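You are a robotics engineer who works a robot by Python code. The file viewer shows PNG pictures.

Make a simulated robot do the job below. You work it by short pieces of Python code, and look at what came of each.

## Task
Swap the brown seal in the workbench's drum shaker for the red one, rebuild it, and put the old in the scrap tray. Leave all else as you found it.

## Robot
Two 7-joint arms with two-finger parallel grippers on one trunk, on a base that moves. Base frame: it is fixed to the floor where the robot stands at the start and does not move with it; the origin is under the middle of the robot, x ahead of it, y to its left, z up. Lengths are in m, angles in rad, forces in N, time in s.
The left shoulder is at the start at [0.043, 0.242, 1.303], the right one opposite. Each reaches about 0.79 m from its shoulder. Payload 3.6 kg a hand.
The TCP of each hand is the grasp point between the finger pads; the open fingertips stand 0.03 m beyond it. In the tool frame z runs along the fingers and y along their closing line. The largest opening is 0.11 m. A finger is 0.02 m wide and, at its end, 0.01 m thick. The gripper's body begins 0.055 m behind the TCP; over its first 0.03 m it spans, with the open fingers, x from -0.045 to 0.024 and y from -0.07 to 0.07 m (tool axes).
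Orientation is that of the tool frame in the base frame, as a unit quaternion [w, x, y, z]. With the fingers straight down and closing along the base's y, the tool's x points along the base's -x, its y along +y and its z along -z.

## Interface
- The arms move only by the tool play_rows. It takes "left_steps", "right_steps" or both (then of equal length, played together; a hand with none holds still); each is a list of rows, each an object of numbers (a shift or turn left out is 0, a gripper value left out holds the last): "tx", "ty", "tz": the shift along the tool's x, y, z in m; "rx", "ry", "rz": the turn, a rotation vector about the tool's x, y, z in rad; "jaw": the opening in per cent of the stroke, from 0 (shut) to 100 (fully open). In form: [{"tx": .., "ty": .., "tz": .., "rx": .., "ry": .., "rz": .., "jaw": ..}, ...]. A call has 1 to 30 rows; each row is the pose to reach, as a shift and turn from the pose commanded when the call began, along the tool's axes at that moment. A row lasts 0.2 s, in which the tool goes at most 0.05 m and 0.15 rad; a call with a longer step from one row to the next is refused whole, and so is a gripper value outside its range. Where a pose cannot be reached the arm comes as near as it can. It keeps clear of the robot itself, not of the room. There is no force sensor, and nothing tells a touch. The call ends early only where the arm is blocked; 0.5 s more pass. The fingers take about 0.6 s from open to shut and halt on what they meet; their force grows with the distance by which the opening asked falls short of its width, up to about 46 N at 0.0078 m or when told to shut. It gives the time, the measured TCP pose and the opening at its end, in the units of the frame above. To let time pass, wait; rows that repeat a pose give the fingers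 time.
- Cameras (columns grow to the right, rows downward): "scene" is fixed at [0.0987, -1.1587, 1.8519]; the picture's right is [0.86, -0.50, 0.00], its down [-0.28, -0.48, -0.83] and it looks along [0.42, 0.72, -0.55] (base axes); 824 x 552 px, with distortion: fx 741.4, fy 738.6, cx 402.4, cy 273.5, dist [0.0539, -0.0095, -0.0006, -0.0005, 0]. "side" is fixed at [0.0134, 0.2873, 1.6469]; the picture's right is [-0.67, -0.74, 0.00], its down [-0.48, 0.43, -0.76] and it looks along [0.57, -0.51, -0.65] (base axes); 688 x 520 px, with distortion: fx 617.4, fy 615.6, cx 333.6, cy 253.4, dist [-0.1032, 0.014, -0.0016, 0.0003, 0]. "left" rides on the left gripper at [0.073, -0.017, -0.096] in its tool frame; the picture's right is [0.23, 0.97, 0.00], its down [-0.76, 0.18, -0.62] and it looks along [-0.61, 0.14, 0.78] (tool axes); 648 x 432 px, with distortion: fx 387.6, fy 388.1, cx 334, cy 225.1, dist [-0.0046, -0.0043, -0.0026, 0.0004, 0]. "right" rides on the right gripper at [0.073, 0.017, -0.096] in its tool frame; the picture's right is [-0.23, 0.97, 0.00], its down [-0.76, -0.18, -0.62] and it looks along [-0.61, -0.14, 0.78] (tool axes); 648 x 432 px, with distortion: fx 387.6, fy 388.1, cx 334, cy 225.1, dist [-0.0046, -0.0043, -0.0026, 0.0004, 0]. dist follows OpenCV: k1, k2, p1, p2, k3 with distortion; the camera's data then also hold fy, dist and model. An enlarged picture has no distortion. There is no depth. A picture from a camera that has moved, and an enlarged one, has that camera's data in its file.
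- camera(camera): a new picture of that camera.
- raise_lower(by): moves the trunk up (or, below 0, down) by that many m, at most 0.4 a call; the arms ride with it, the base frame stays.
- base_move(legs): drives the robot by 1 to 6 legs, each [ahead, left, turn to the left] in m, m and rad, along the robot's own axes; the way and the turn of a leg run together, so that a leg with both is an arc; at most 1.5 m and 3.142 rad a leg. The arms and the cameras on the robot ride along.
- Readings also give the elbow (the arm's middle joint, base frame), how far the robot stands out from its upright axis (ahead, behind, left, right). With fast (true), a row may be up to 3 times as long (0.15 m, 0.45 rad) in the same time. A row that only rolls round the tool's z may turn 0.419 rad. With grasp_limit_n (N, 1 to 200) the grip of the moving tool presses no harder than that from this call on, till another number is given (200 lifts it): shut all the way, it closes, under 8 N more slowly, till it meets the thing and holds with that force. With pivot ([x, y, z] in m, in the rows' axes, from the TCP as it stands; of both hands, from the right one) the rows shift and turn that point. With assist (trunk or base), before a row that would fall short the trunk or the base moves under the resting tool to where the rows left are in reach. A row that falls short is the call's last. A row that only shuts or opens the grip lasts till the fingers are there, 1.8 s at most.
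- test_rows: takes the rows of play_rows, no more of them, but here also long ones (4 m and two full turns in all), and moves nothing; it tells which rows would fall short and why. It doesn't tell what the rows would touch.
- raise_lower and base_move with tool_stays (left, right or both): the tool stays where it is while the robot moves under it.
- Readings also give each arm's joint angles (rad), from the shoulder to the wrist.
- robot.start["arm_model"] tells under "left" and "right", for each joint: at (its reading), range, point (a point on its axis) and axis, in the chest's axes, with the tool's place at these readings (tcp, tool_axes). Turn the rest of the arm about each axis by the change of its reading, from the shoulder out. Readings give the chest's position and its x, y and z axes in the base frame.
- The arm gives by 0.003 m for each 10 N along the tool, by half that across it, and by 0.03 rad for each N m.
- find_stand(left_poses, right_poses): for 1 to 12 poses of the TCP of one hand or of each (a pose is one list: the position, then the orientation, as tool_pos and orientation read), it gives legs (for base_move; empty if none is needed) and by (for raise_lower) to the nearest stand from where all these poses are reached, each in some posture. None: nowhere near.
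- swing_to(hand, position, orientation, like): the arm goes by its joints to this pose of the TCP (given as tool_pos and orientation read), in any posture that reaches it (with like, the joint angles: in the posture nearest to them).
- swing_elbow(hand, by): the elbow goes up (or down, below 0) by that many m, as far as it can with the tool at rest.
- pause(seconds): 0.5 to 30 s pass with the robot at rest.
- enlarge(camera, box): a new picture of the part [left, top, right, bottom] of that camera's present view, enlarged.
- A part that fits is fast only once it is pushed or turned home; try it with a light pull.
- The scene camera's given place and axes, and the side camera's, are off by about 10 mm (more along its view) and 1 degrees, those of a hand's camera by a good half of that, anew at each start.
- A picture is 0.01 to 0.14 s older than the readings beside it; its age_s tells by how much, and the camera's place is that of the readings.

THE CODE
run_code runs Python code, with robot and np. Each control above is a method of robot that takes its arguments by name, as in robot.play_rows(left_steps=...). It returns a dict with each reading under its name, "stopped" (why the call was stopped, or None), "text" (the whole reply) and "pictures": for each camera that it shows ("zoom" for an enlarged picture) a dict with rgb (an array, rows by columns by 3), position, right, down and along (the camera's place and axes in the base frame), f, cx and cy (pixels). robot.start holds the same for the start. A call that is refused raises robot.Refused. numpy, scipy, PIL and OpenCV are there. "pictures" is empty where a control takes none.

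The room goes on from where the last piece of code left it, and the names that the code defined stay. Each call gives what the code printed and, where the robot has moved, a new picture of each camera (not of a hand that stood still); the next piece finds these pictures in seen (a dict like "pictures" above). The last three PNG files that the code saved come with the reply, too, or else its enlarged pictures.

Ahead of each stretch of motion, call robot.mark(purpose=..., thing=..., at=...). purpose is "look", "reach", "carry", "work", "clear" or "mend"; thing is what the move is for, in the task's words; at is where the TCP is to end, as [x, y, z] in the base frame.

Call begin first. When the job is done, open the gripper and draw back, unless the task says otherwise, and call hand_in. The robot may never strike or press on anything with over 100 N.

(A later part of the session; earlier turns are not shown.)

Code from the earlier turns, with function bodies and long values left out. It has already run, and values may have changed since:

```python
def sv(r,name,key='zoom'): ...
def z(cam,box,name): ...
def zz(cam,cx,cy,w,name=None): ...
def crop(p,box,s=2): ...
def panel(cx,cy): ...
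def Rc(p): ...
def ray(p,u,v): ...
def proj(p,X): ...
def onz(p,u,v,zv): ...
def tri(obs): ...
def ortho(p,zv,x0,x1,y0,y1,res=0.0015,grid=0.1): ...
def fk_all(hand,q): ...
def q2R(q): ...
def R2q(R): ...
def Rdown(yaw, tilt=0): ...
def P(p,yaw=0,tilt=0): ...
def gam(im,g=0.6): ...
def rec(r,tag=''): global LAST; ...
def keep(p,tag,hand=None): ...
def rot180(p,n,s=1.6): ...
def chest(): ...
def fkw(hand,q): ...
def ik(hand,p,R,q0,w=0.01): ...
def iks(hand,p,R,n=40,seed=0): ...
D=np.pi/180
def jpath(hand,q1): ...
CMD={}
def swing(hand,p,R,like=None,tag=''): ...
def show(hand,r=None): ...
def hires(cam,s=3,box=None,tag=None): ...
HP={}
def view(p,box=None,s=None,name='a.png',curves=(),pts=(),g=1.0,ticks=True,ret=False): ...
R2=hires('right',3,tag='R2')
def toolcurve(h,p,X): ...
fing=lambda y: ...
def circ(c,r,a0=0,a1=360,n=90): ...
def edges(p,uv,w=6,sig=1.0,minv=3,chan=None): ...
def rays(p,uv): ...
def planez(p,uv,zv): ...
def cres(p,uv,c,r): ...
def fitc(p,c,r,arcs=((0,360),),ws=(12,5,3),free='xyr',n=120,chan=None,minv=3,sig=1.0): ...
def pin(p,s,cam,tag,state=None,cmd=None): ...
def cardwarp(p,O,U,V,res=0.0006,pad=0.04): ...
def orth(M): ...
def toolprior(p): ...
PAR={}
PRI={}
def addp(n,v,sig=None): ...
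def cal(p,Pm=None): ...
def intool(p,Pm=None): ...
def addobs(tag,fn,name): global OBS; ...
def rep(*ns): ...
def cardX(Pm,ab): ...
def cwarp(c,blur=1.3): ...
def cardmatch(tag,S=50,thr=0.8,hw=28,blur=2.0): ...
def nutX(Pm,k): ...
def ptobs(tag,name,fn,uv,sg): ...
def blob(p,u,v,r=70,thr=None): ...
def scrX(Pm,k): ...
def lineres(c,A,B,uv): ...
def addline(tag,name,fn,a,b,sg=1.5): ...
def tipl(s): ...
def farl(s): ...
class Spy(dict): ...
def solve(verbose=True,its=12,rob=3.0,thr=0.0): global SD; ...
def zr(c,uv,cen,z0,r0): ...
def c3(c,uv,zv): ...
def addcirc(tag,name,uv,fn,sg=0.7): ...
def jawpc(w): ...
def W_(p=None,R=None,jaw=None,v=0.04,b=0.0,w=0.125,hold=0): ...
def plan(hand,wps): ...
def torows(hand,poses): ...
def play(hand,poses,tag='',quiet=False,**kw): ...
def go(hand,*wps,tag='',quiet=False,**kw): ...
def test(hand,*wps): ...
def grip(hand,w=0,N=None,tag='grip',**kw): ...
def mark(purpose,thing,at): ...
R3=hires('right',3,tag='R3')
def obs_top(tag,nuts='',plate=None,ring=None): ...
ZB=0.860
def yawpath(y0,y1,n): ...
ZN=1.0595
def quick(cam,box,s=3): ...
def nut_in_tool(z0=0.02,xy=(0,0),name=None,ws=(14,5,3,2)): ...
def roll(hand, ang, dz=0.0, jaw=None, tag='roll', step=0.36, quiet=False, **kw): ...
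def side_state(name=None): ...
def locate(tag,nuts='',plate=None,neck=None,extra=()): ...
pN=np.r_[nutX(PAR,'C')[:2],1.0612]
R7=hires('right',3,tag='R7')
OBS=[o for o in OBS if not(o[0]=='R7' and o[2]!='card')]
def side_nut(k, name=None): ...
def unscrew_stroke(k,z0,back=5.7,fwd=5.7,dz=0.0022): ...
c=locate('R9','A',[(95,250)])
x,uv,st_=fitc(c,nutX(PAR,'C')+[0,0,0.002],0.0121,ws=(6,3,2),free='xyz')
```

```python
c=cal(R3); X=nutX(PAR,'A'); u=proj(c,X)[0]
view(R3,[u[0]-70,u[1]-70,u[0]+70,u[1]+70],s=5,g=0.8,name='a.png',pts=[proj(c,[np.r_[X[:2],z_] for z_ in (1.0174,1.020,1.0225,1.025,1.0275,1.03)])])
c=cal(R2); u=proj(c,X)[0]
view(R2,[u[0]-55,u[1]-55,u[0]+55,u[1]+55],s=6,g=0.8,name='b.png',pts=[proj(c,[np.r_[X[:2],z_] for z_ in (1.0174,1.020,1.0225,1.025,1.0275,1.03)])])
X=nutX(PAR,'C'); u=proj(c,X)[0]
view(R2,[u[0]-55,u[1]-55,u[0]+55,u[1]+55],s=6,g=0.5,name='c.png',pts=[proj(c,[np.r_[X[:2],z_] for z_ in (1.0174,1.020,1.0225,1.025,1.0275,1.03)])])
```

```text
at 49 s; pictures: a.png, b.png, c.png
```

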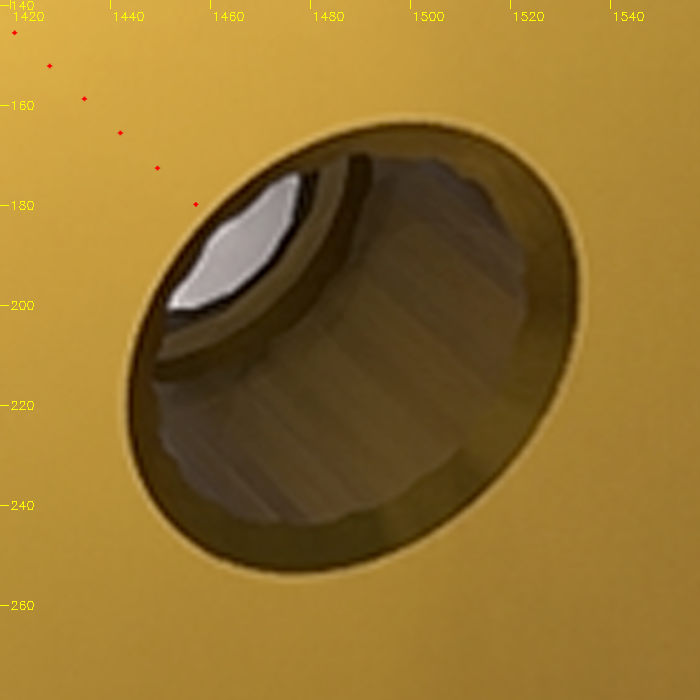

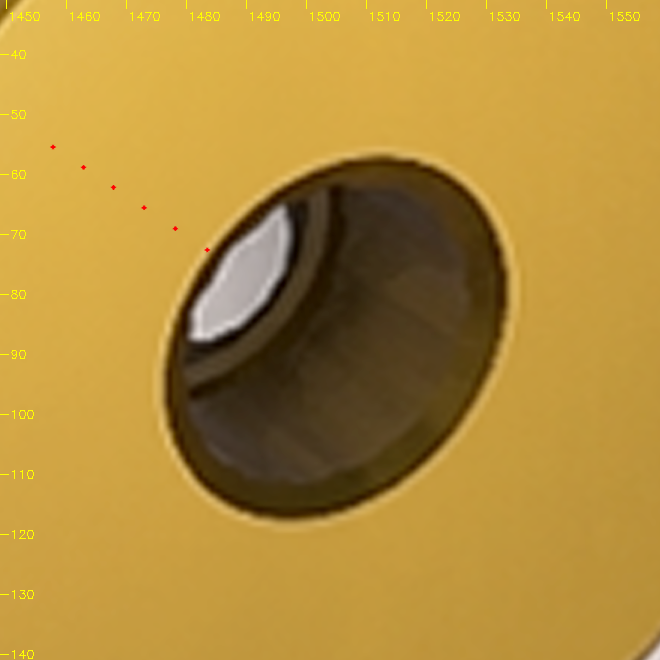

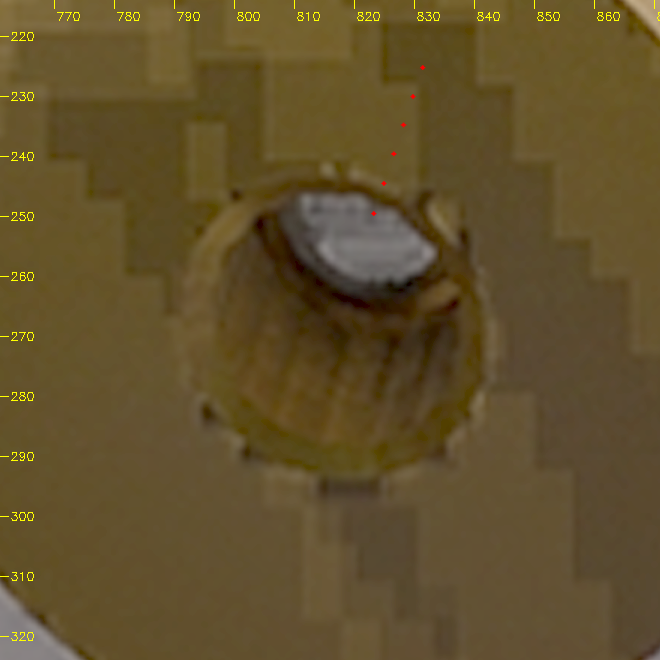

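```python
def held_check(k,tag,nuts,arc,zexp):
    p=hires('right',3,tag=tag); c=locate(tag,nuts,arc)
    x,uv,st_=fitc(c,nutX(PAR,k)+[0,0,zexp],0.0121,ws=(8,3,2),free='xyz'); print('nut',k,(x[:3]-nutX(PAR,k))*1000,st_)
    global OBS
    OBS=[o for o in OBS if o[0]!=tag]; PAR.pop('n_'+tag); PRI.pop('n_'+tag); HP.pop(tag)
    return c['tool'][0][2]-CMD['right'][0][2]
unscrew_stroke('C',1.0622,dz=0.0026)
e=held_check('C','tmp','A',[(95,250)],0.003)
```

```text
back right t 54.0 pos [ 0.5976 -0.3463  1.0631] err mm [ 0.5 -0.8  0.9] rot err mrad [-1.  4. -2.] gap 0.0325 q [ 1.58  0.35 -1.28  1.98 -2.44  2.34  2.63] elbow [ 0.58 -0.62  1.18] chest z 1.2046
rise (np.float64(2.52), (28, 32, 0.34))
roll right t 59.1 pos [ 0.5982 -0.3455  1.0637] err mm [ 1.1  0.  -1.1] rot err mrad [ 1. -2.  3.] gap 0.0233 q [ 2.08  0.37 -1.8   1.98 -1.77  1.62 -2.76] elbow [ 0.56 -0.63  1.31] chest z 1.2042
A [ 0.5993 -0.2377  1.0394  0.0121] (70, 71, 0.28); plate [ 0.6296 -0.292   1.0174  0.0798] (43, 45, 0.19); 
 tool-cmd mm [ 0.1  0.5 -1.3] rot [ 1. -1.  2.]
nut C [0.4503 0.3611 2.349 ] (90, 99, 0.32)
at 59 s; pictures: scene, side, a.png
```

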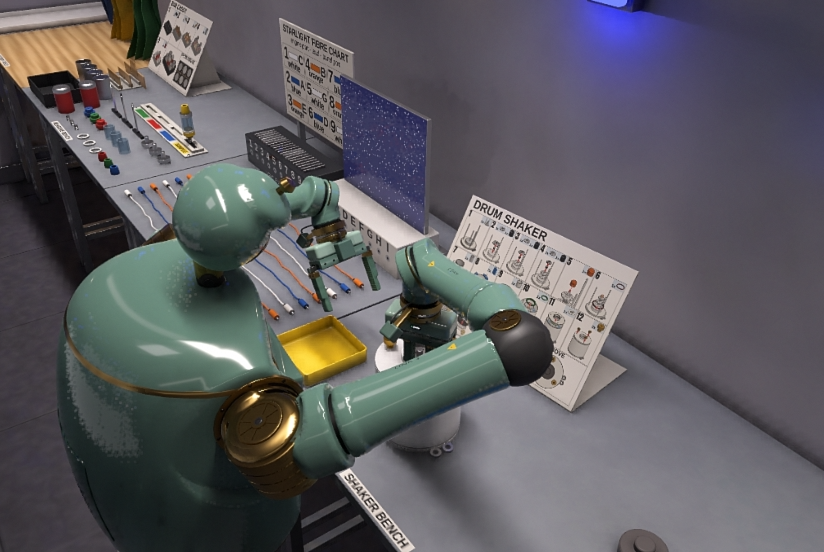

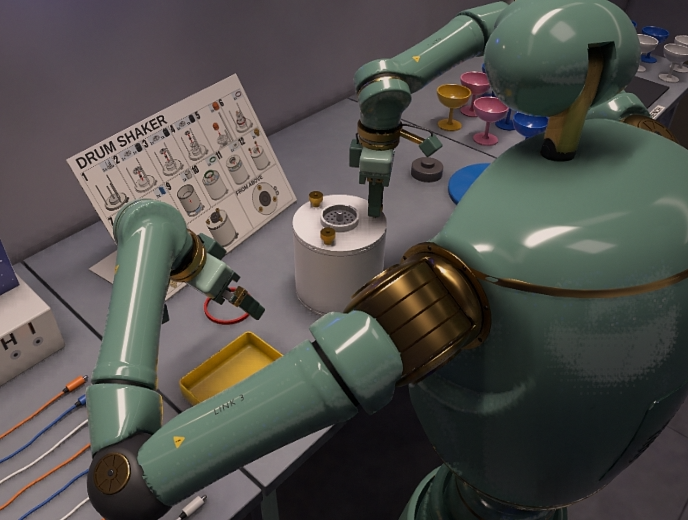

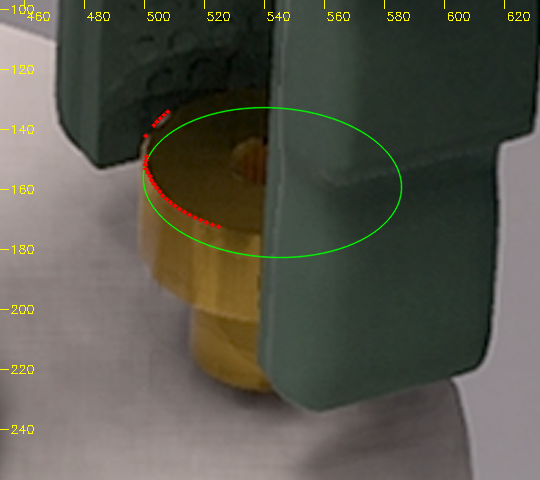

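```python
rise=0.0031
for i in range(3):
    unscrew_stroke('C',1.0598+rise,dz=0.0027); rise+=0.00091
    e=held_check('C','tmp','A',[(95,250)],rise)
    print('turns',round(rise*1000,2),'e',round(e*1000,2))
    if e>-0.0005: break
print(side_state('b.png'))
```

```text
back right t 63.7 pos [ 0.5979 -0.3443  1.0634] err mm [0.8 1.2 0.5] rot err mrad [ 4.  5. -3.] gap 0.0334 q [ 1.59  0.35 -1.28  1.98 -2.43  2.33  2.64] elbow [ 0.57 -0.62  1.18] chest z 1.204
rise (np.float64(3.42), (25, 29, 0.48))
roll right t 68.8 pos [ 0.5971 -0.3461  1.0643] err mm [-0.  -0.6 -1.3] rot err mrad [ 3. -1.  0.] gap 0.0232 q [ 2.08  0.37 -1.79  1.98 -1.77  1.63 -2.77] elbow [ 0.56 -0.63  1.3 ] chest z 1.2037
A [ 0.5982 -0.2381  1.0395  0.0121] (77, 78, 0.29); plate [ 0.6285 -0.2921  1.0175  0.0797] (44, 44, 0.21); 
 tool-cmd mm [ 0.3  0.6 -1.3] rot [ 2. -0.  2.]
nut C [0.4635 0.3073 3.3054] (90, 97, 0.36)
turns 4.01 e -1.32
back right t 73.1 pos [ 0.5968 -0.3448  1.0649] err mm [-0.3  0.7  1.1] rot err mrad [ 4.  1. -2.] gap 0.0334 q [ 1.62  0.36 -1.3   1.98 -2.38  2.29  2.66] elbow [ 0.58 -0.62  1.18] chest z 1.2016
rise (np.float64(4.34), (29, 32, 0.38))
roll right t 77.9 pos [ 0.5965 -0.3436  1.0662] err mm [-0.6  1.9 -0.3] rot err mrad [0. 0. 3.] gap 0.0237 q [ 2.09  0.37 -1.8   1.97 -1.75  1.63 -2.77] elbow [ 0.56 -0.63  1.31] chest z 1.2031
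A [ 0.5983 -0.2382  1.0394  0.012 ] (97, 102, 0.26); plate [ 0.6285 -0.292   1.0174  0.0794] (43, 44, 0.2); 
 tool-cmd mm [-0.1  1.1  0.1] rot [1. 1. 2.]
nut C [0.4671 1.025  5.3717] (94, 99, 0.29)
turns 4.92 e 0.08
{'plate': array([-0.1, -0.1]), 'A': array([ 0.3, -0.2]), 'B': array([-0.1, -0.3])}
at 78 s; pictures: scene, right, side, a.png, b.png
```

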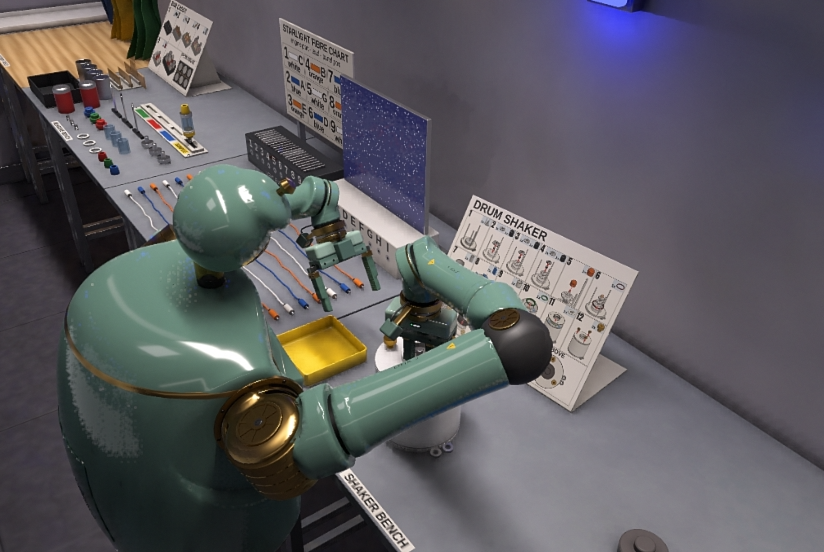

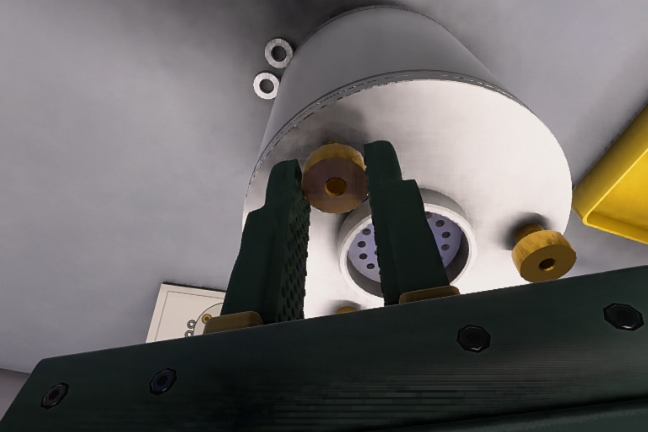

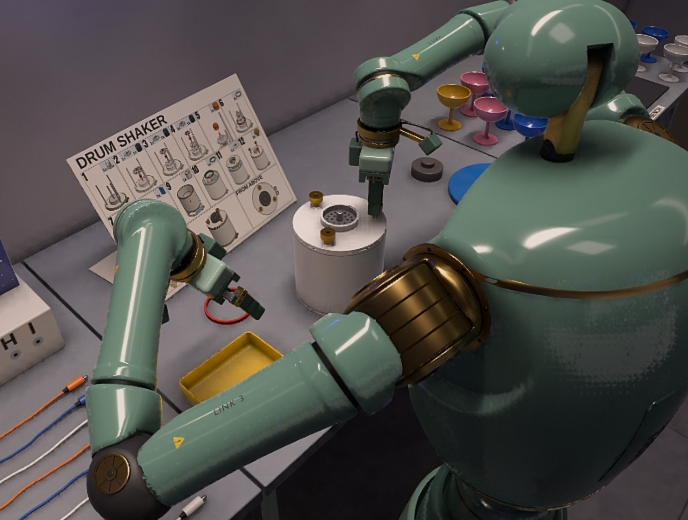

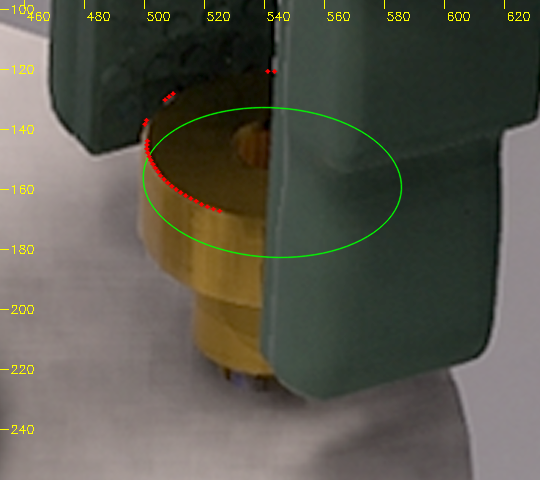

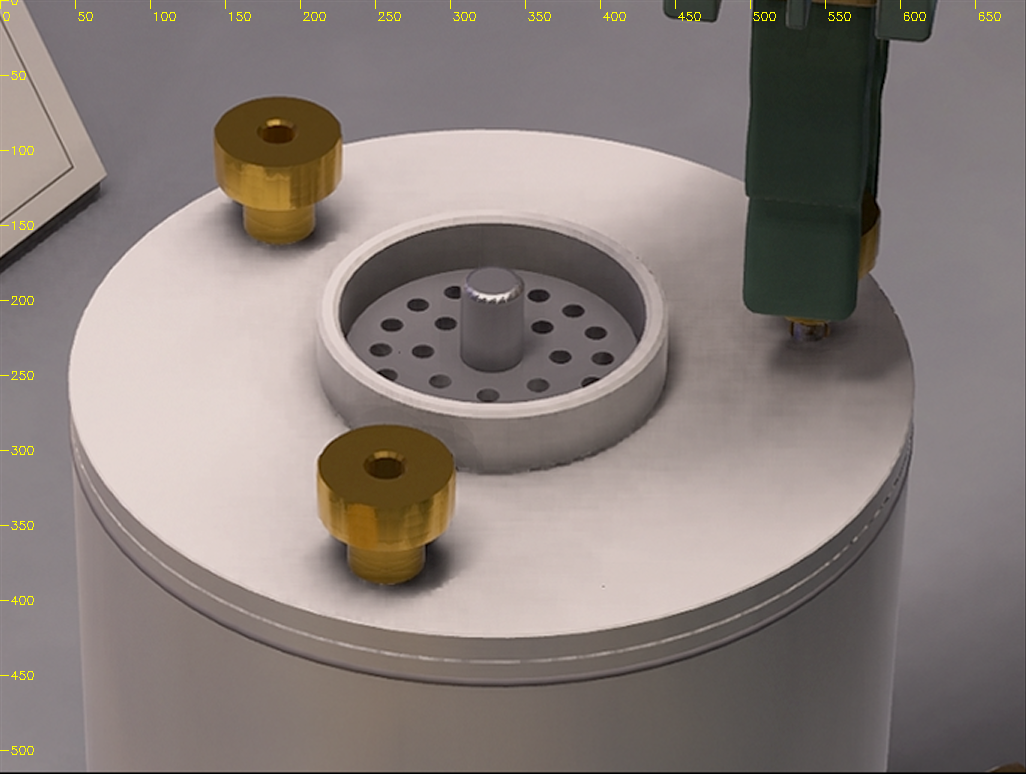

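```python
mark('carry','brass nut of the drum shaker',[0.80,-0.445,0.903])
p0=CMD['right'][0]
go('right',W_(p0+[0,0,0.003],v=0.0015),tag='lift')
ss=side_state('a.png'); print(ss, nut_in_tool(0.0212,name='b.png',ws=(8,4,2)))
```

```text
lift right t 78.5 pos [ 0.597  -0.3449  1.0698] err mm [-0.1  0.6  0.3] rot err mrad [-0.  6.  0.] gap 0.0237 q [ 2.1   0.37 -1.79  1.97 -1.74  1.64 -2.77] elbow [ 0.56 -0.63  1.31] chest z 1.2031
{'plate': array([-0.1, -0.1]), 'A': array([ 0.3, -0.2]), 'B': array([-0.1, -0.3])} (array([ 0. , -0.1, 20.8]), (90, 97, 0.36))
at 79 s; pictures: scene, right, side, a.png, b.png
```

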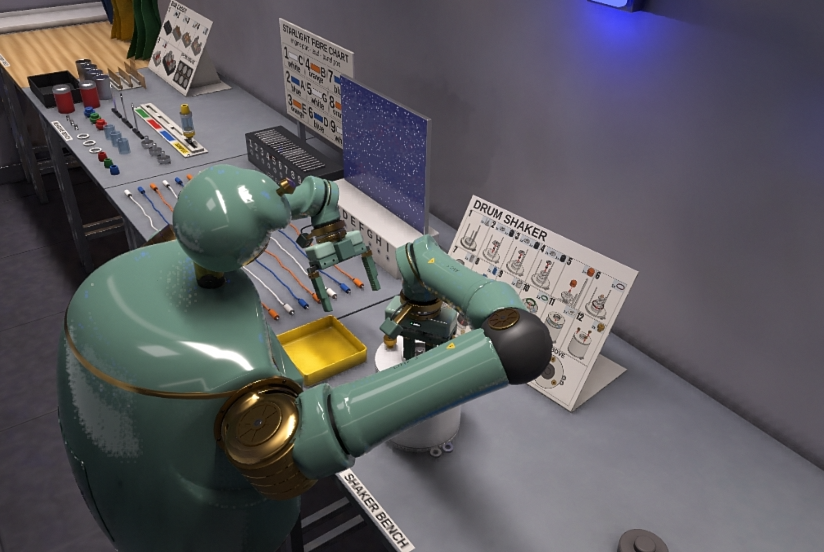

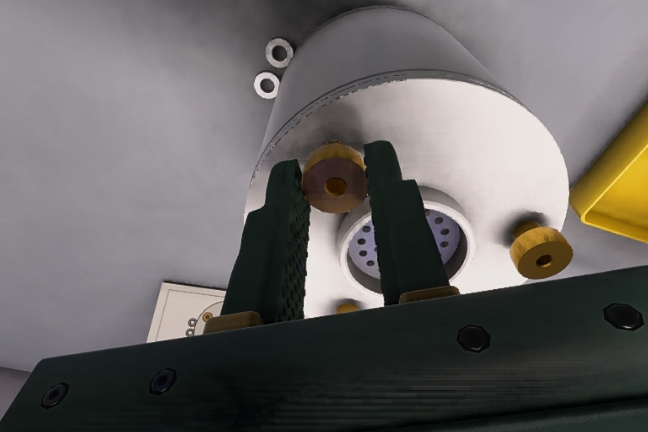

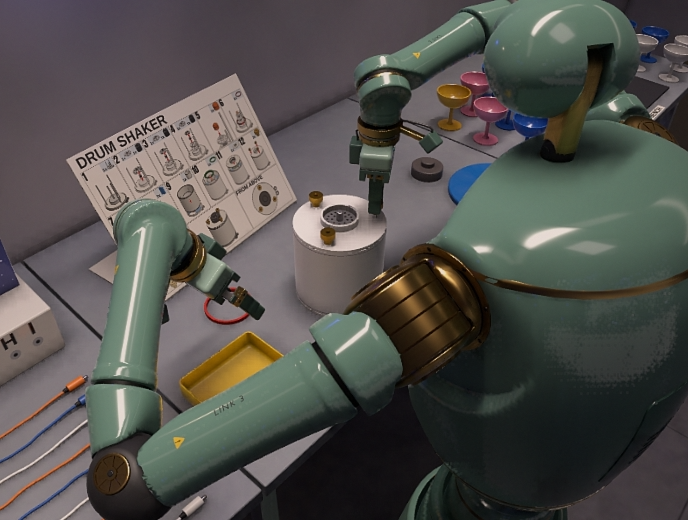

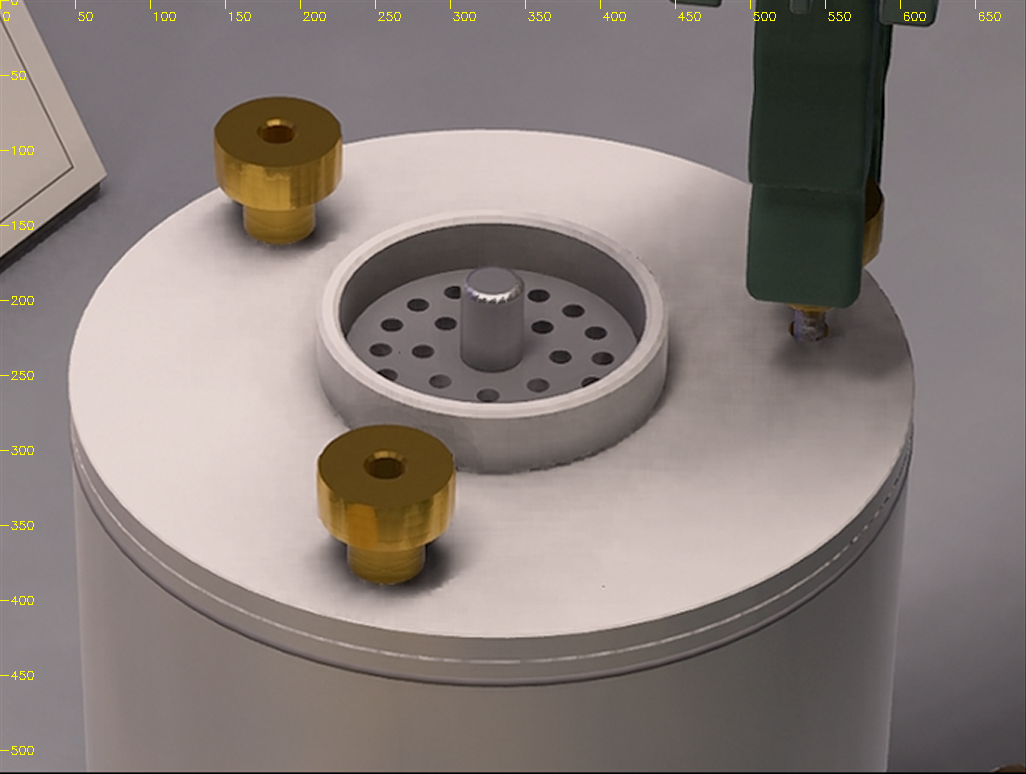

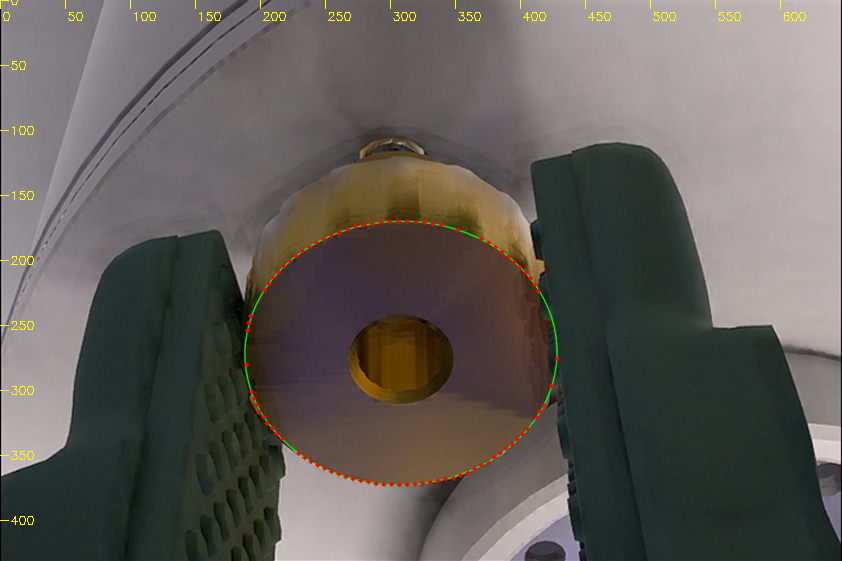

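```python
def yawof(R): return np.arctan2(-R[1,0],-R[0,0])
NP={'C':np.array([0.80,-0.48]),'B':np.array([0.80,-0.44]),'A':np.array([0.80,-0.40])}
def park_nut(k,ztop):
    p0,R0=CMD['right']; y0=yawof(R0); z=ZB+ztop+0.022; t=np.r_[NP[k],z]
    mark('carry','brass nut of the drum shaker',t)
    via=[0.72,-0.41,1.095] if k=='C' else [0.76,-0.36,1.10]
    go('right',W_(np.r_[p0[:2],1.10],v=0.012,b=0.012),W_(via,Rdown(-35*D),b=0.05,w=0.14),W_(t+[0,0,0.07],Rdown(-90*D),b=0.04,w=0.14),W_(t+[0,0,0.01],b=0.004,v=0.03),W_(t,v=0.005),tag='park'+k)
    mark('clear','brass nut of the drum shaker',t+[0,0,0.04])
    grip('right',0.036,quiet=True)
park_nut('C',0.0210)
print(nut_in_tool(0.021,name='a.png',ws=(8,4,2)))
for k in 'BA':
  for y in (-290,-300,-280,30,40):
    q,e,m=ik('right',np.r_[nutX(PAR,k)[:2],1.06],Rdown(y*D),np.array([1.7,0.2,-1.4,1.7,-2.2,2.1,2.6 if y<0 else -2.6])); print(k,y,q.round(2),round(e,4))
```

```text
parkC right t 83.6 pos [ 0.7998 -0.4791  0.904 ] err mm [-0.2  0.9  1. ] rot err mrad [ 1.  1. -0.] gap 0.0237 q [ 1.67  0.4  -1.89  1.13 -1.89  1.49 -1.29] elbow [ 0.57 -0.64  1.18] chest z 1.2031
(array([-0.6,  0.1, 22.1]), (105, 106, 0.3))
B -290 [ 1.74  0.16 -1.47  1.47 -2.25  2.08  2.52] 0.0
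B -300 [ 1.73  0.15 -1.45  1.47 -2.28  2.1   2.69] 0.0
B -280 [ 1.76  0.16 -1.48  1.47 -2.22  2.06  2.36] 0.0
B 30 [ 1.9   0.16 -1.67  1.47 -1.95  1.84 -2.96] 0.0
B 40 [ 2.13  0.11 -1.97  1.52 -1.57  1.5  -3.  ] 0.0366
A -290 [ 1.71  0.04 -1.42  1.68 -2.29  2.13  2.82] 0.0
A -300 [ 1.69  0.03 -1.4   1.68 -2.32  2.17  2.98] 0.0
A -280 [ 1.73  0.04 -1.44  1.68 -2.25  2.1   2.67] 0.0
A 30 [ 1.75  0.04 -1.46  1.68 -2.22  2.07 -2.73] 0.0
A 40 [ 1.82  0.05 -1.54  1.68 -2.08  1.95 -2.84] 0.0
at 84 s; pictures: scene, right, side, a.png
```

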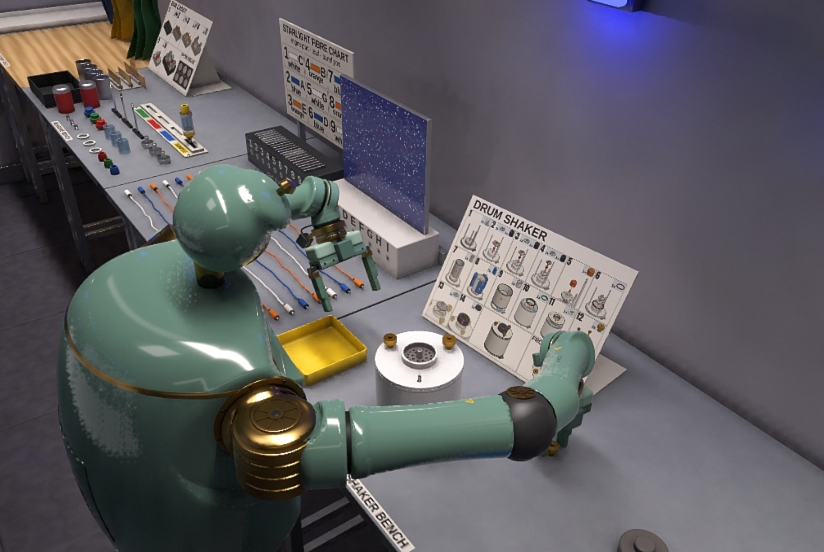

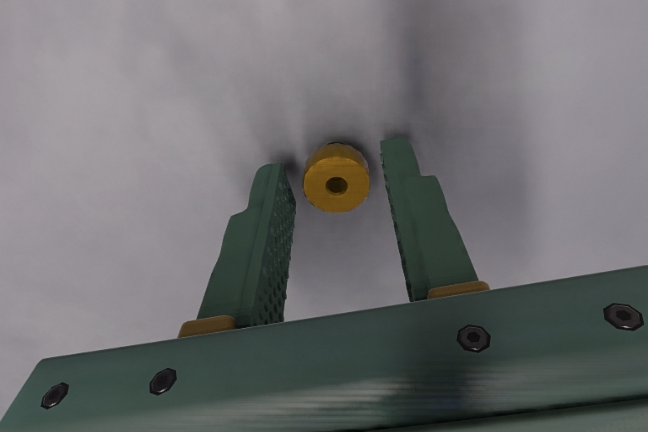

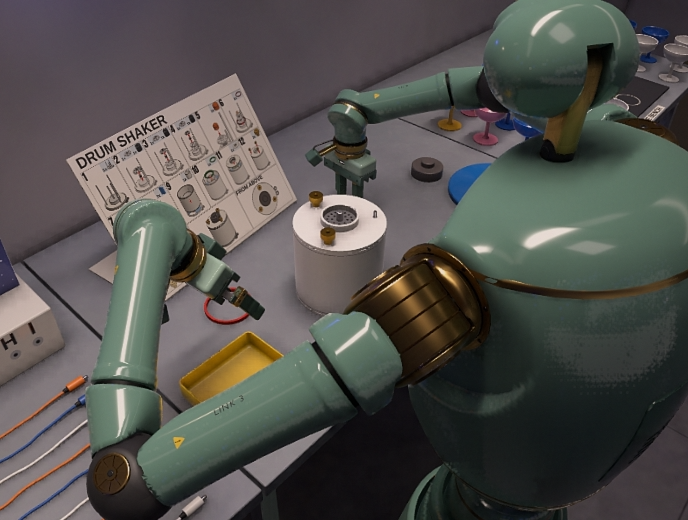

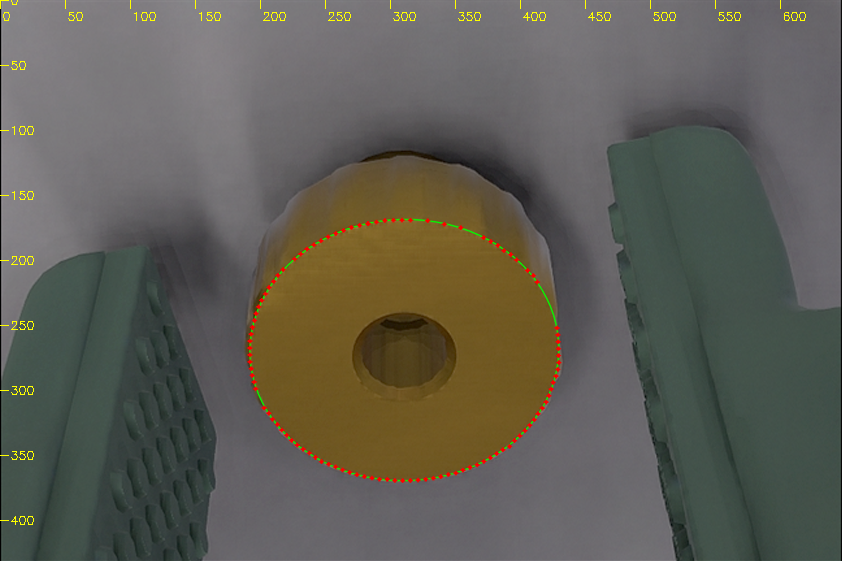

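```python
def goto_nut(k,yaw):
    p0,R0=CMD['right']; X=nutX(PAR,k); t=np.r_[X[:2],ZN]; y0=-90*D
    mark('reach','brass nut of the drum shaker',t)
    go('right',W_(p0+[0,0,0.05],v=0.025,b=0.02),W_([0.775,-0.41,1.09],Rdown(y0+(yaw-y0)*0.45),b=0.05,w=0.14),W_(np.r_[X[:2],1.10],Rdown(y0+(yaw-y0)*0.93),b=0.025,w=0.14),W_(t,Rdown(yaw),jawpc(0.034),v=0.012),tag='at'+k)
goto_nut('B',-302*D)
print(nut_in_tool(name='a.png'),side_state('b.png'))
```

```text
atB right t 91.7 pos [ 0.6893 -0.2923  1.0595] err mm [-1.   0.2  0. ] rot err mrad [-2. -1.  1.] gap 0.0344 q [ 1.72  0.16 -1.45  1.48 -2.28  2.1   2.73] elbow [ 0.59 -0.56  1.21] chest z 1.2067
(array([-1.4, -1. , 20.1]), (104, 112, 0.25)) {'plate': array([-0.1, -0.1]), 'A': array([ 0.3, -0.2])}
at 92 s; pictures: scene, right, side, a.png, b.png
```

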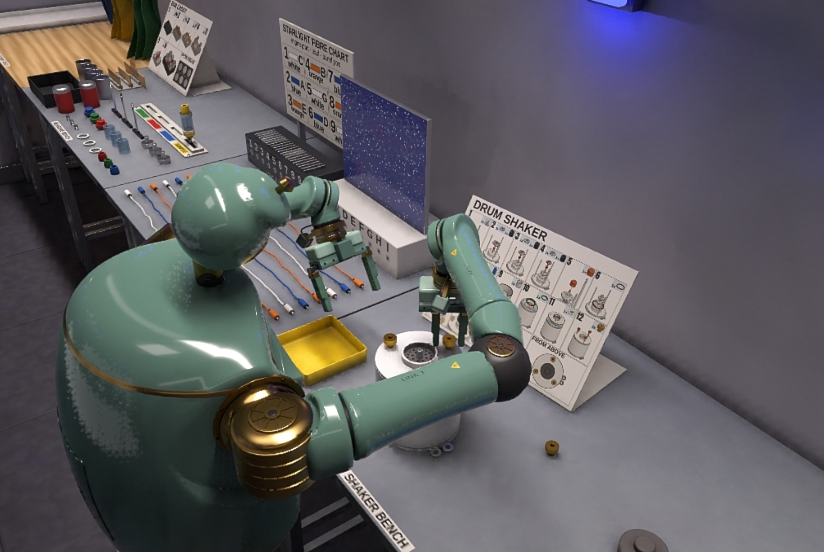

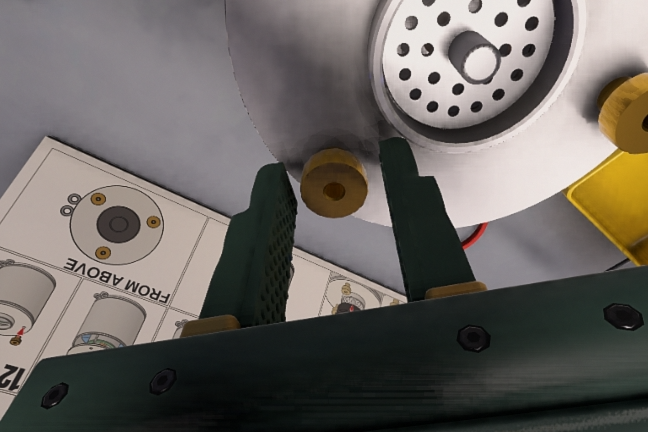

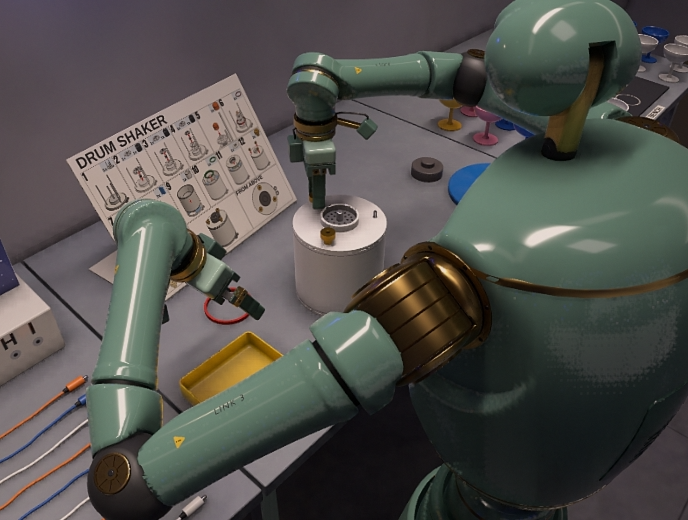

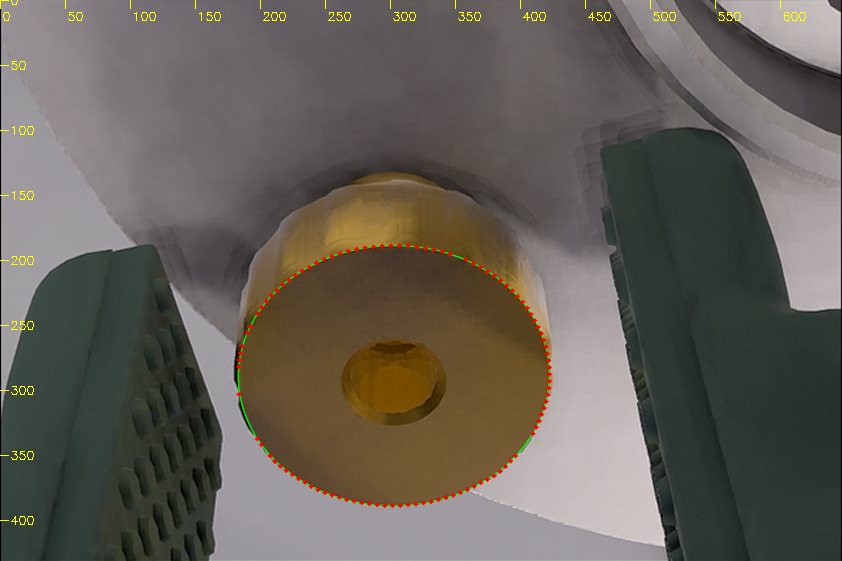

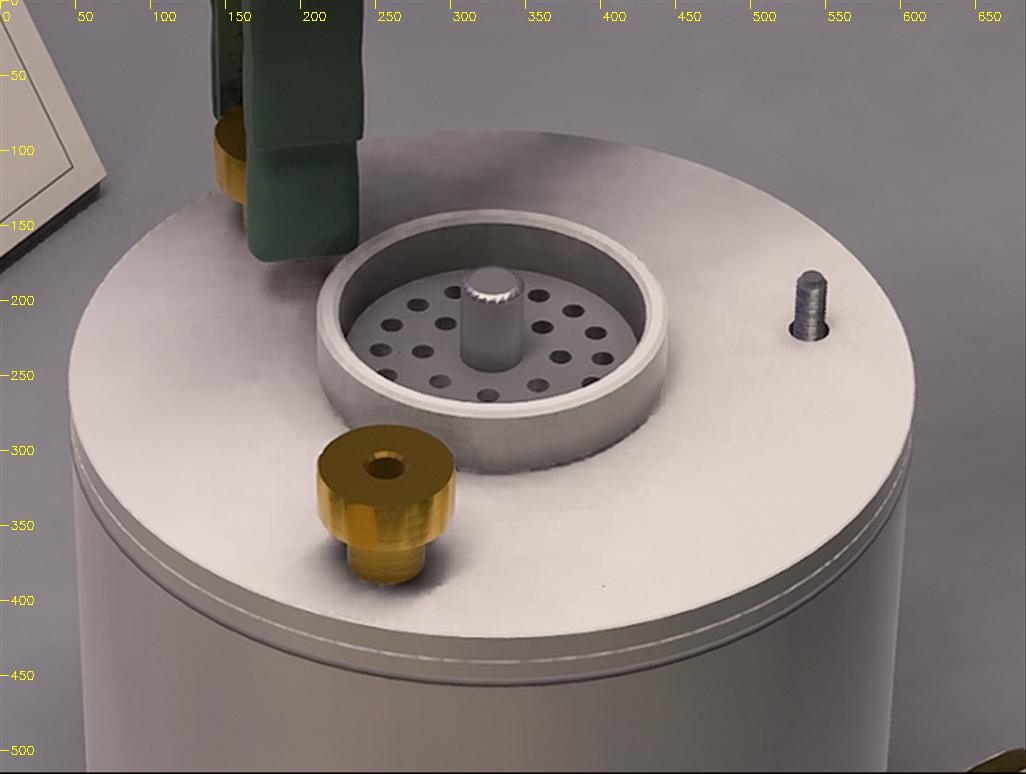

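```python
R10=hires('right',3,tag='R10'); cardmatch('R10',S=10,thr=0.85); 
c=cal(R10); x,uv,st_=fitc(c,nutX(PAR,'B'),0.0121,ws=(14,6,3,2),free='xy'); addcirc('R10','nutB',uv,lambda Pm:(nutX(Pm,'B'),Pm['nutr'][0]),1.0); solve(verbose=False,its=4)
c=locate('R10','',[(-70,-15),(20,95)]); rep('he_right','sh','bolt','znut')
def unscrew(k,n=5,ang=5.65):
    mark('work','brass nut of the drum shaker',CMD['right'][0]+[0,0,0.005])
    for i in range(n):
        if i:
            grip('right',0.033,quiet=True); z0=1.0602+0.0009*i
            roll('right',-ang,dz=z0-CMD['right'][0][2],step=0.4,quiet=True)
        grip('right',0,N=30,quiet=True); roll('right',ang,dz=0.0009 if i<n-1 else 0.0027,step=0.4,tag='stroke%d'%i)
        if i==0: 
            ss=side_state(); print(ss)
            if np.abs(ss['plate']).max()>1.5: raise RuntimeError('shaker moved')
unscrew('B')
e=held_check('B','tmp','',[(-75,-15),(15,100)],0.005); print(side_state('a.png'))
```

```text
R10 27; plate [ 0.6287 -0.2918  1.0174  0.0794] (30, 32, 0.19); 
 tool-cmd mm [-1.6 -0.7  0.4] rot [-0. -2.  1.]
he_right [ 1.9 -1.3 -1.2 -8.4 -2.8  1.1] +- [0.3 0.1 0.5 0.6 0.8 1.1]
sh [ 628.6 -291.9] +- [0.2 0.2]
bolt [61.8 -8. ] +- [0.1 1.1]
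znut [1039.4] +- [0.6]
stroke0 right t 96.3 pos [ 0.69   -0.2936  1.0616] err mm [-0.3 -1.1  1.2] rot err mrad [ 0.  0. -3.] gap 0.0242 q [ 2.04  0.13 -1.85  1.47 -1.71  1.66 -2.77] elbow [ 0.58 -0.56  1.3 ] chest z 1.2016
{'plate': array([-0.1, -0.1]), 'A': array([ 0.3, -0.2])}
stroke1 right t 104.9 pos [ 0.6906 -0.2922  1.062 ] err mm [0.3 0.3 0. ] rot err mrad [ 2. -8.  7.] gap 0.024 q [ 2.04  0.13 -1.86  1.48 -1.7   1.64 -2.76] elbow [ 0.57 -0.56  1.3 ] chest z 1.2046
stroke2 right t 113.6 pos [ 0.6906 -0.2927  1.0634] err mm [ 0.3 -0.2  0.5] rot err mrad [ 3. -6.  3.] gap 0.0238 q [ 2.05  0.13 -1.86  1.47 -1.7   1.65 -2.77] elbow [ 0.57 -0.55  1.3 ] chest z 1.2023
stroke3 right t 122.3 pos [ 0.6907 -0.2921  1.0647] err mm [0.4 0.4 0.9] rot err mrad [ 3. -4.  3.] gap 0.0237 q [ 2.06  0.13 -1.86  1.47 -1.69  1.64 -2.77] elbow [ 0.57 -0.56  1.3 ] chest z 1.2022
stroke4 right t 131.3 pos [ 0.6911 -0.2924  1.0676] err mm [0.8 0.1 1.1] rot err mrad [2. 2. 1.] gap 0.0235 q [ 2.06  0.13 -1.86  1.47 -1.69  1.65 -2.78] elbow [ 0.58 -0.56  1.3 ] chest z 1.2026
plate [ 0.6295 -0.2925  1.0173  0.0799] (36, 36, 0.35); 
 tool-cmd mm [-0.4  0.7 -0.1] rot [3. 2. 1.]
nut B [-0.9476  0.6119  7.0994] (69, 78, 0.44)
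{'plate': array([-0.1, -0. ]), 'A': array([ 0.3, -0.2])}
at 131 s; pictures: scene, right, side, a.png
```

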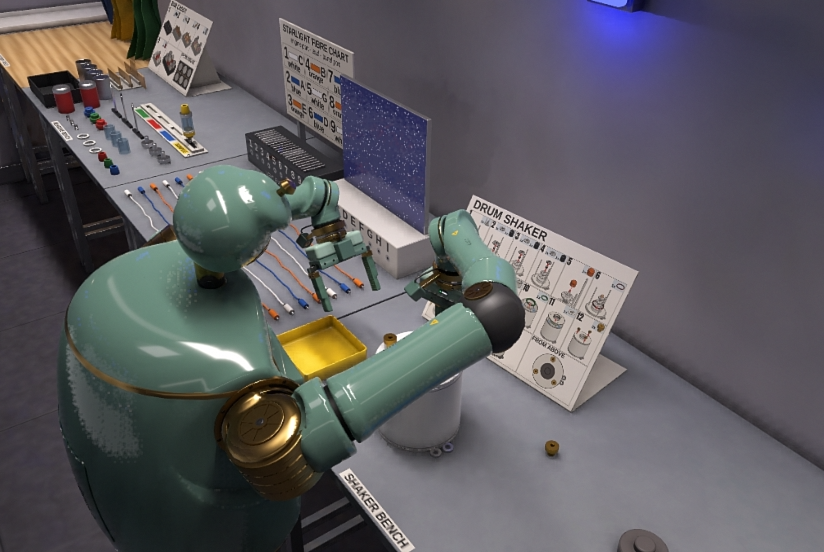

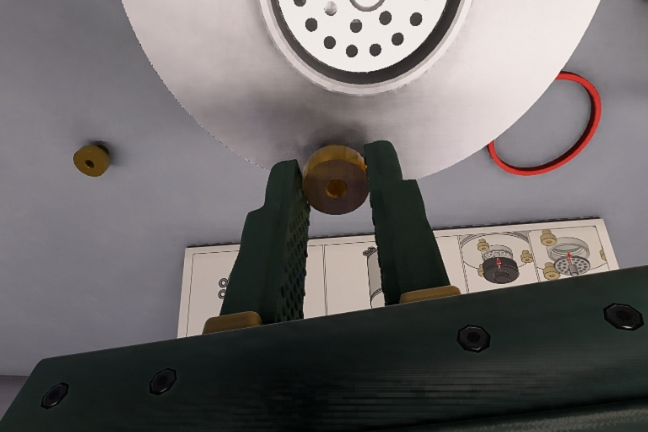

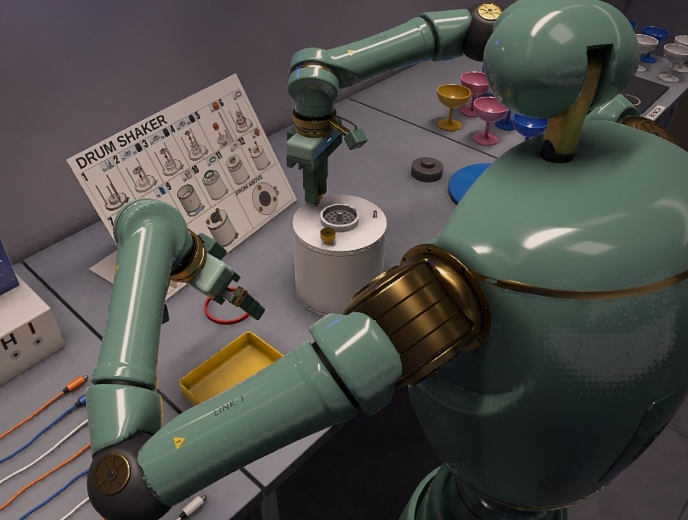

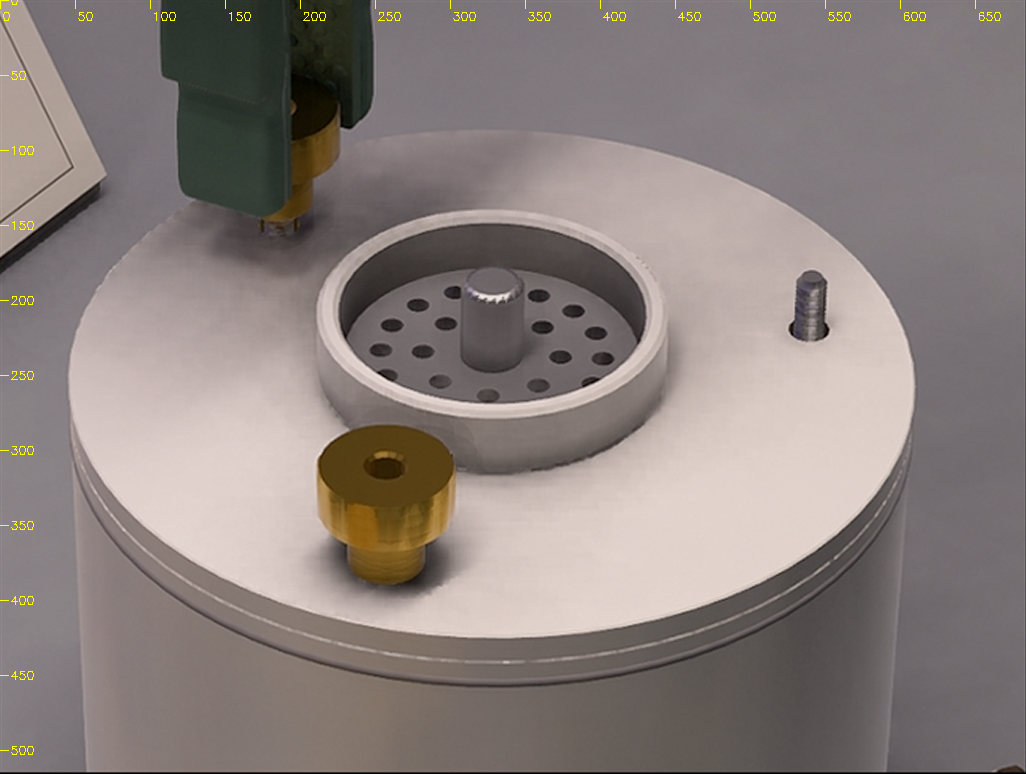

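```python
nt=nut_in_tool(0.0205,ws=(8,4,2)); print(nt)
park_nut('B',0.0204); print(nut_in_tool(0.0205,name='a.png',ws=(8,4,2)))
goto_nut('A',-287*D)
print(nut_in_tool(name='b.png'),side_state('c.png'))
```

```text
(array([ 0.9,  0.2, 18.9]), (67, 82, 0.46))
parkB right t 136.0 pos [ 0.8006 -0.439   0.9018] err mm [ 0.6  1.  -0.6] rot err mrad [-4. -1.  6.] gap 0.0235 q [ 1.7   0.3  -1.96  1.1  -1.82  1.45 -1.23] elbow [ 0.58 -0.61  1.19] chest z 1.2026
(array([-0.7,  0.2, 21.2]), (93, 99, 0.32))
atA right t 142.8 pos [ 0.5992 -0.2385  1.0613] err mm [ 1.  -0.4  1.8] rot err mrad [ 2. -6. -1.] gap 0.0337 q [ 1.79  0.05 -1.52  1.69 -2.13  1.97  2.86] elbow [ 0.59 -0.53  1.24] chest z 1.2061
(array([ 0.1, -0.2, 20.6]), (102, 103, 0.28)) {'plate': array([-0.1, -0. ])}
at 143 s; pictures: scene, right, side, a.png, b.png, c.png
```

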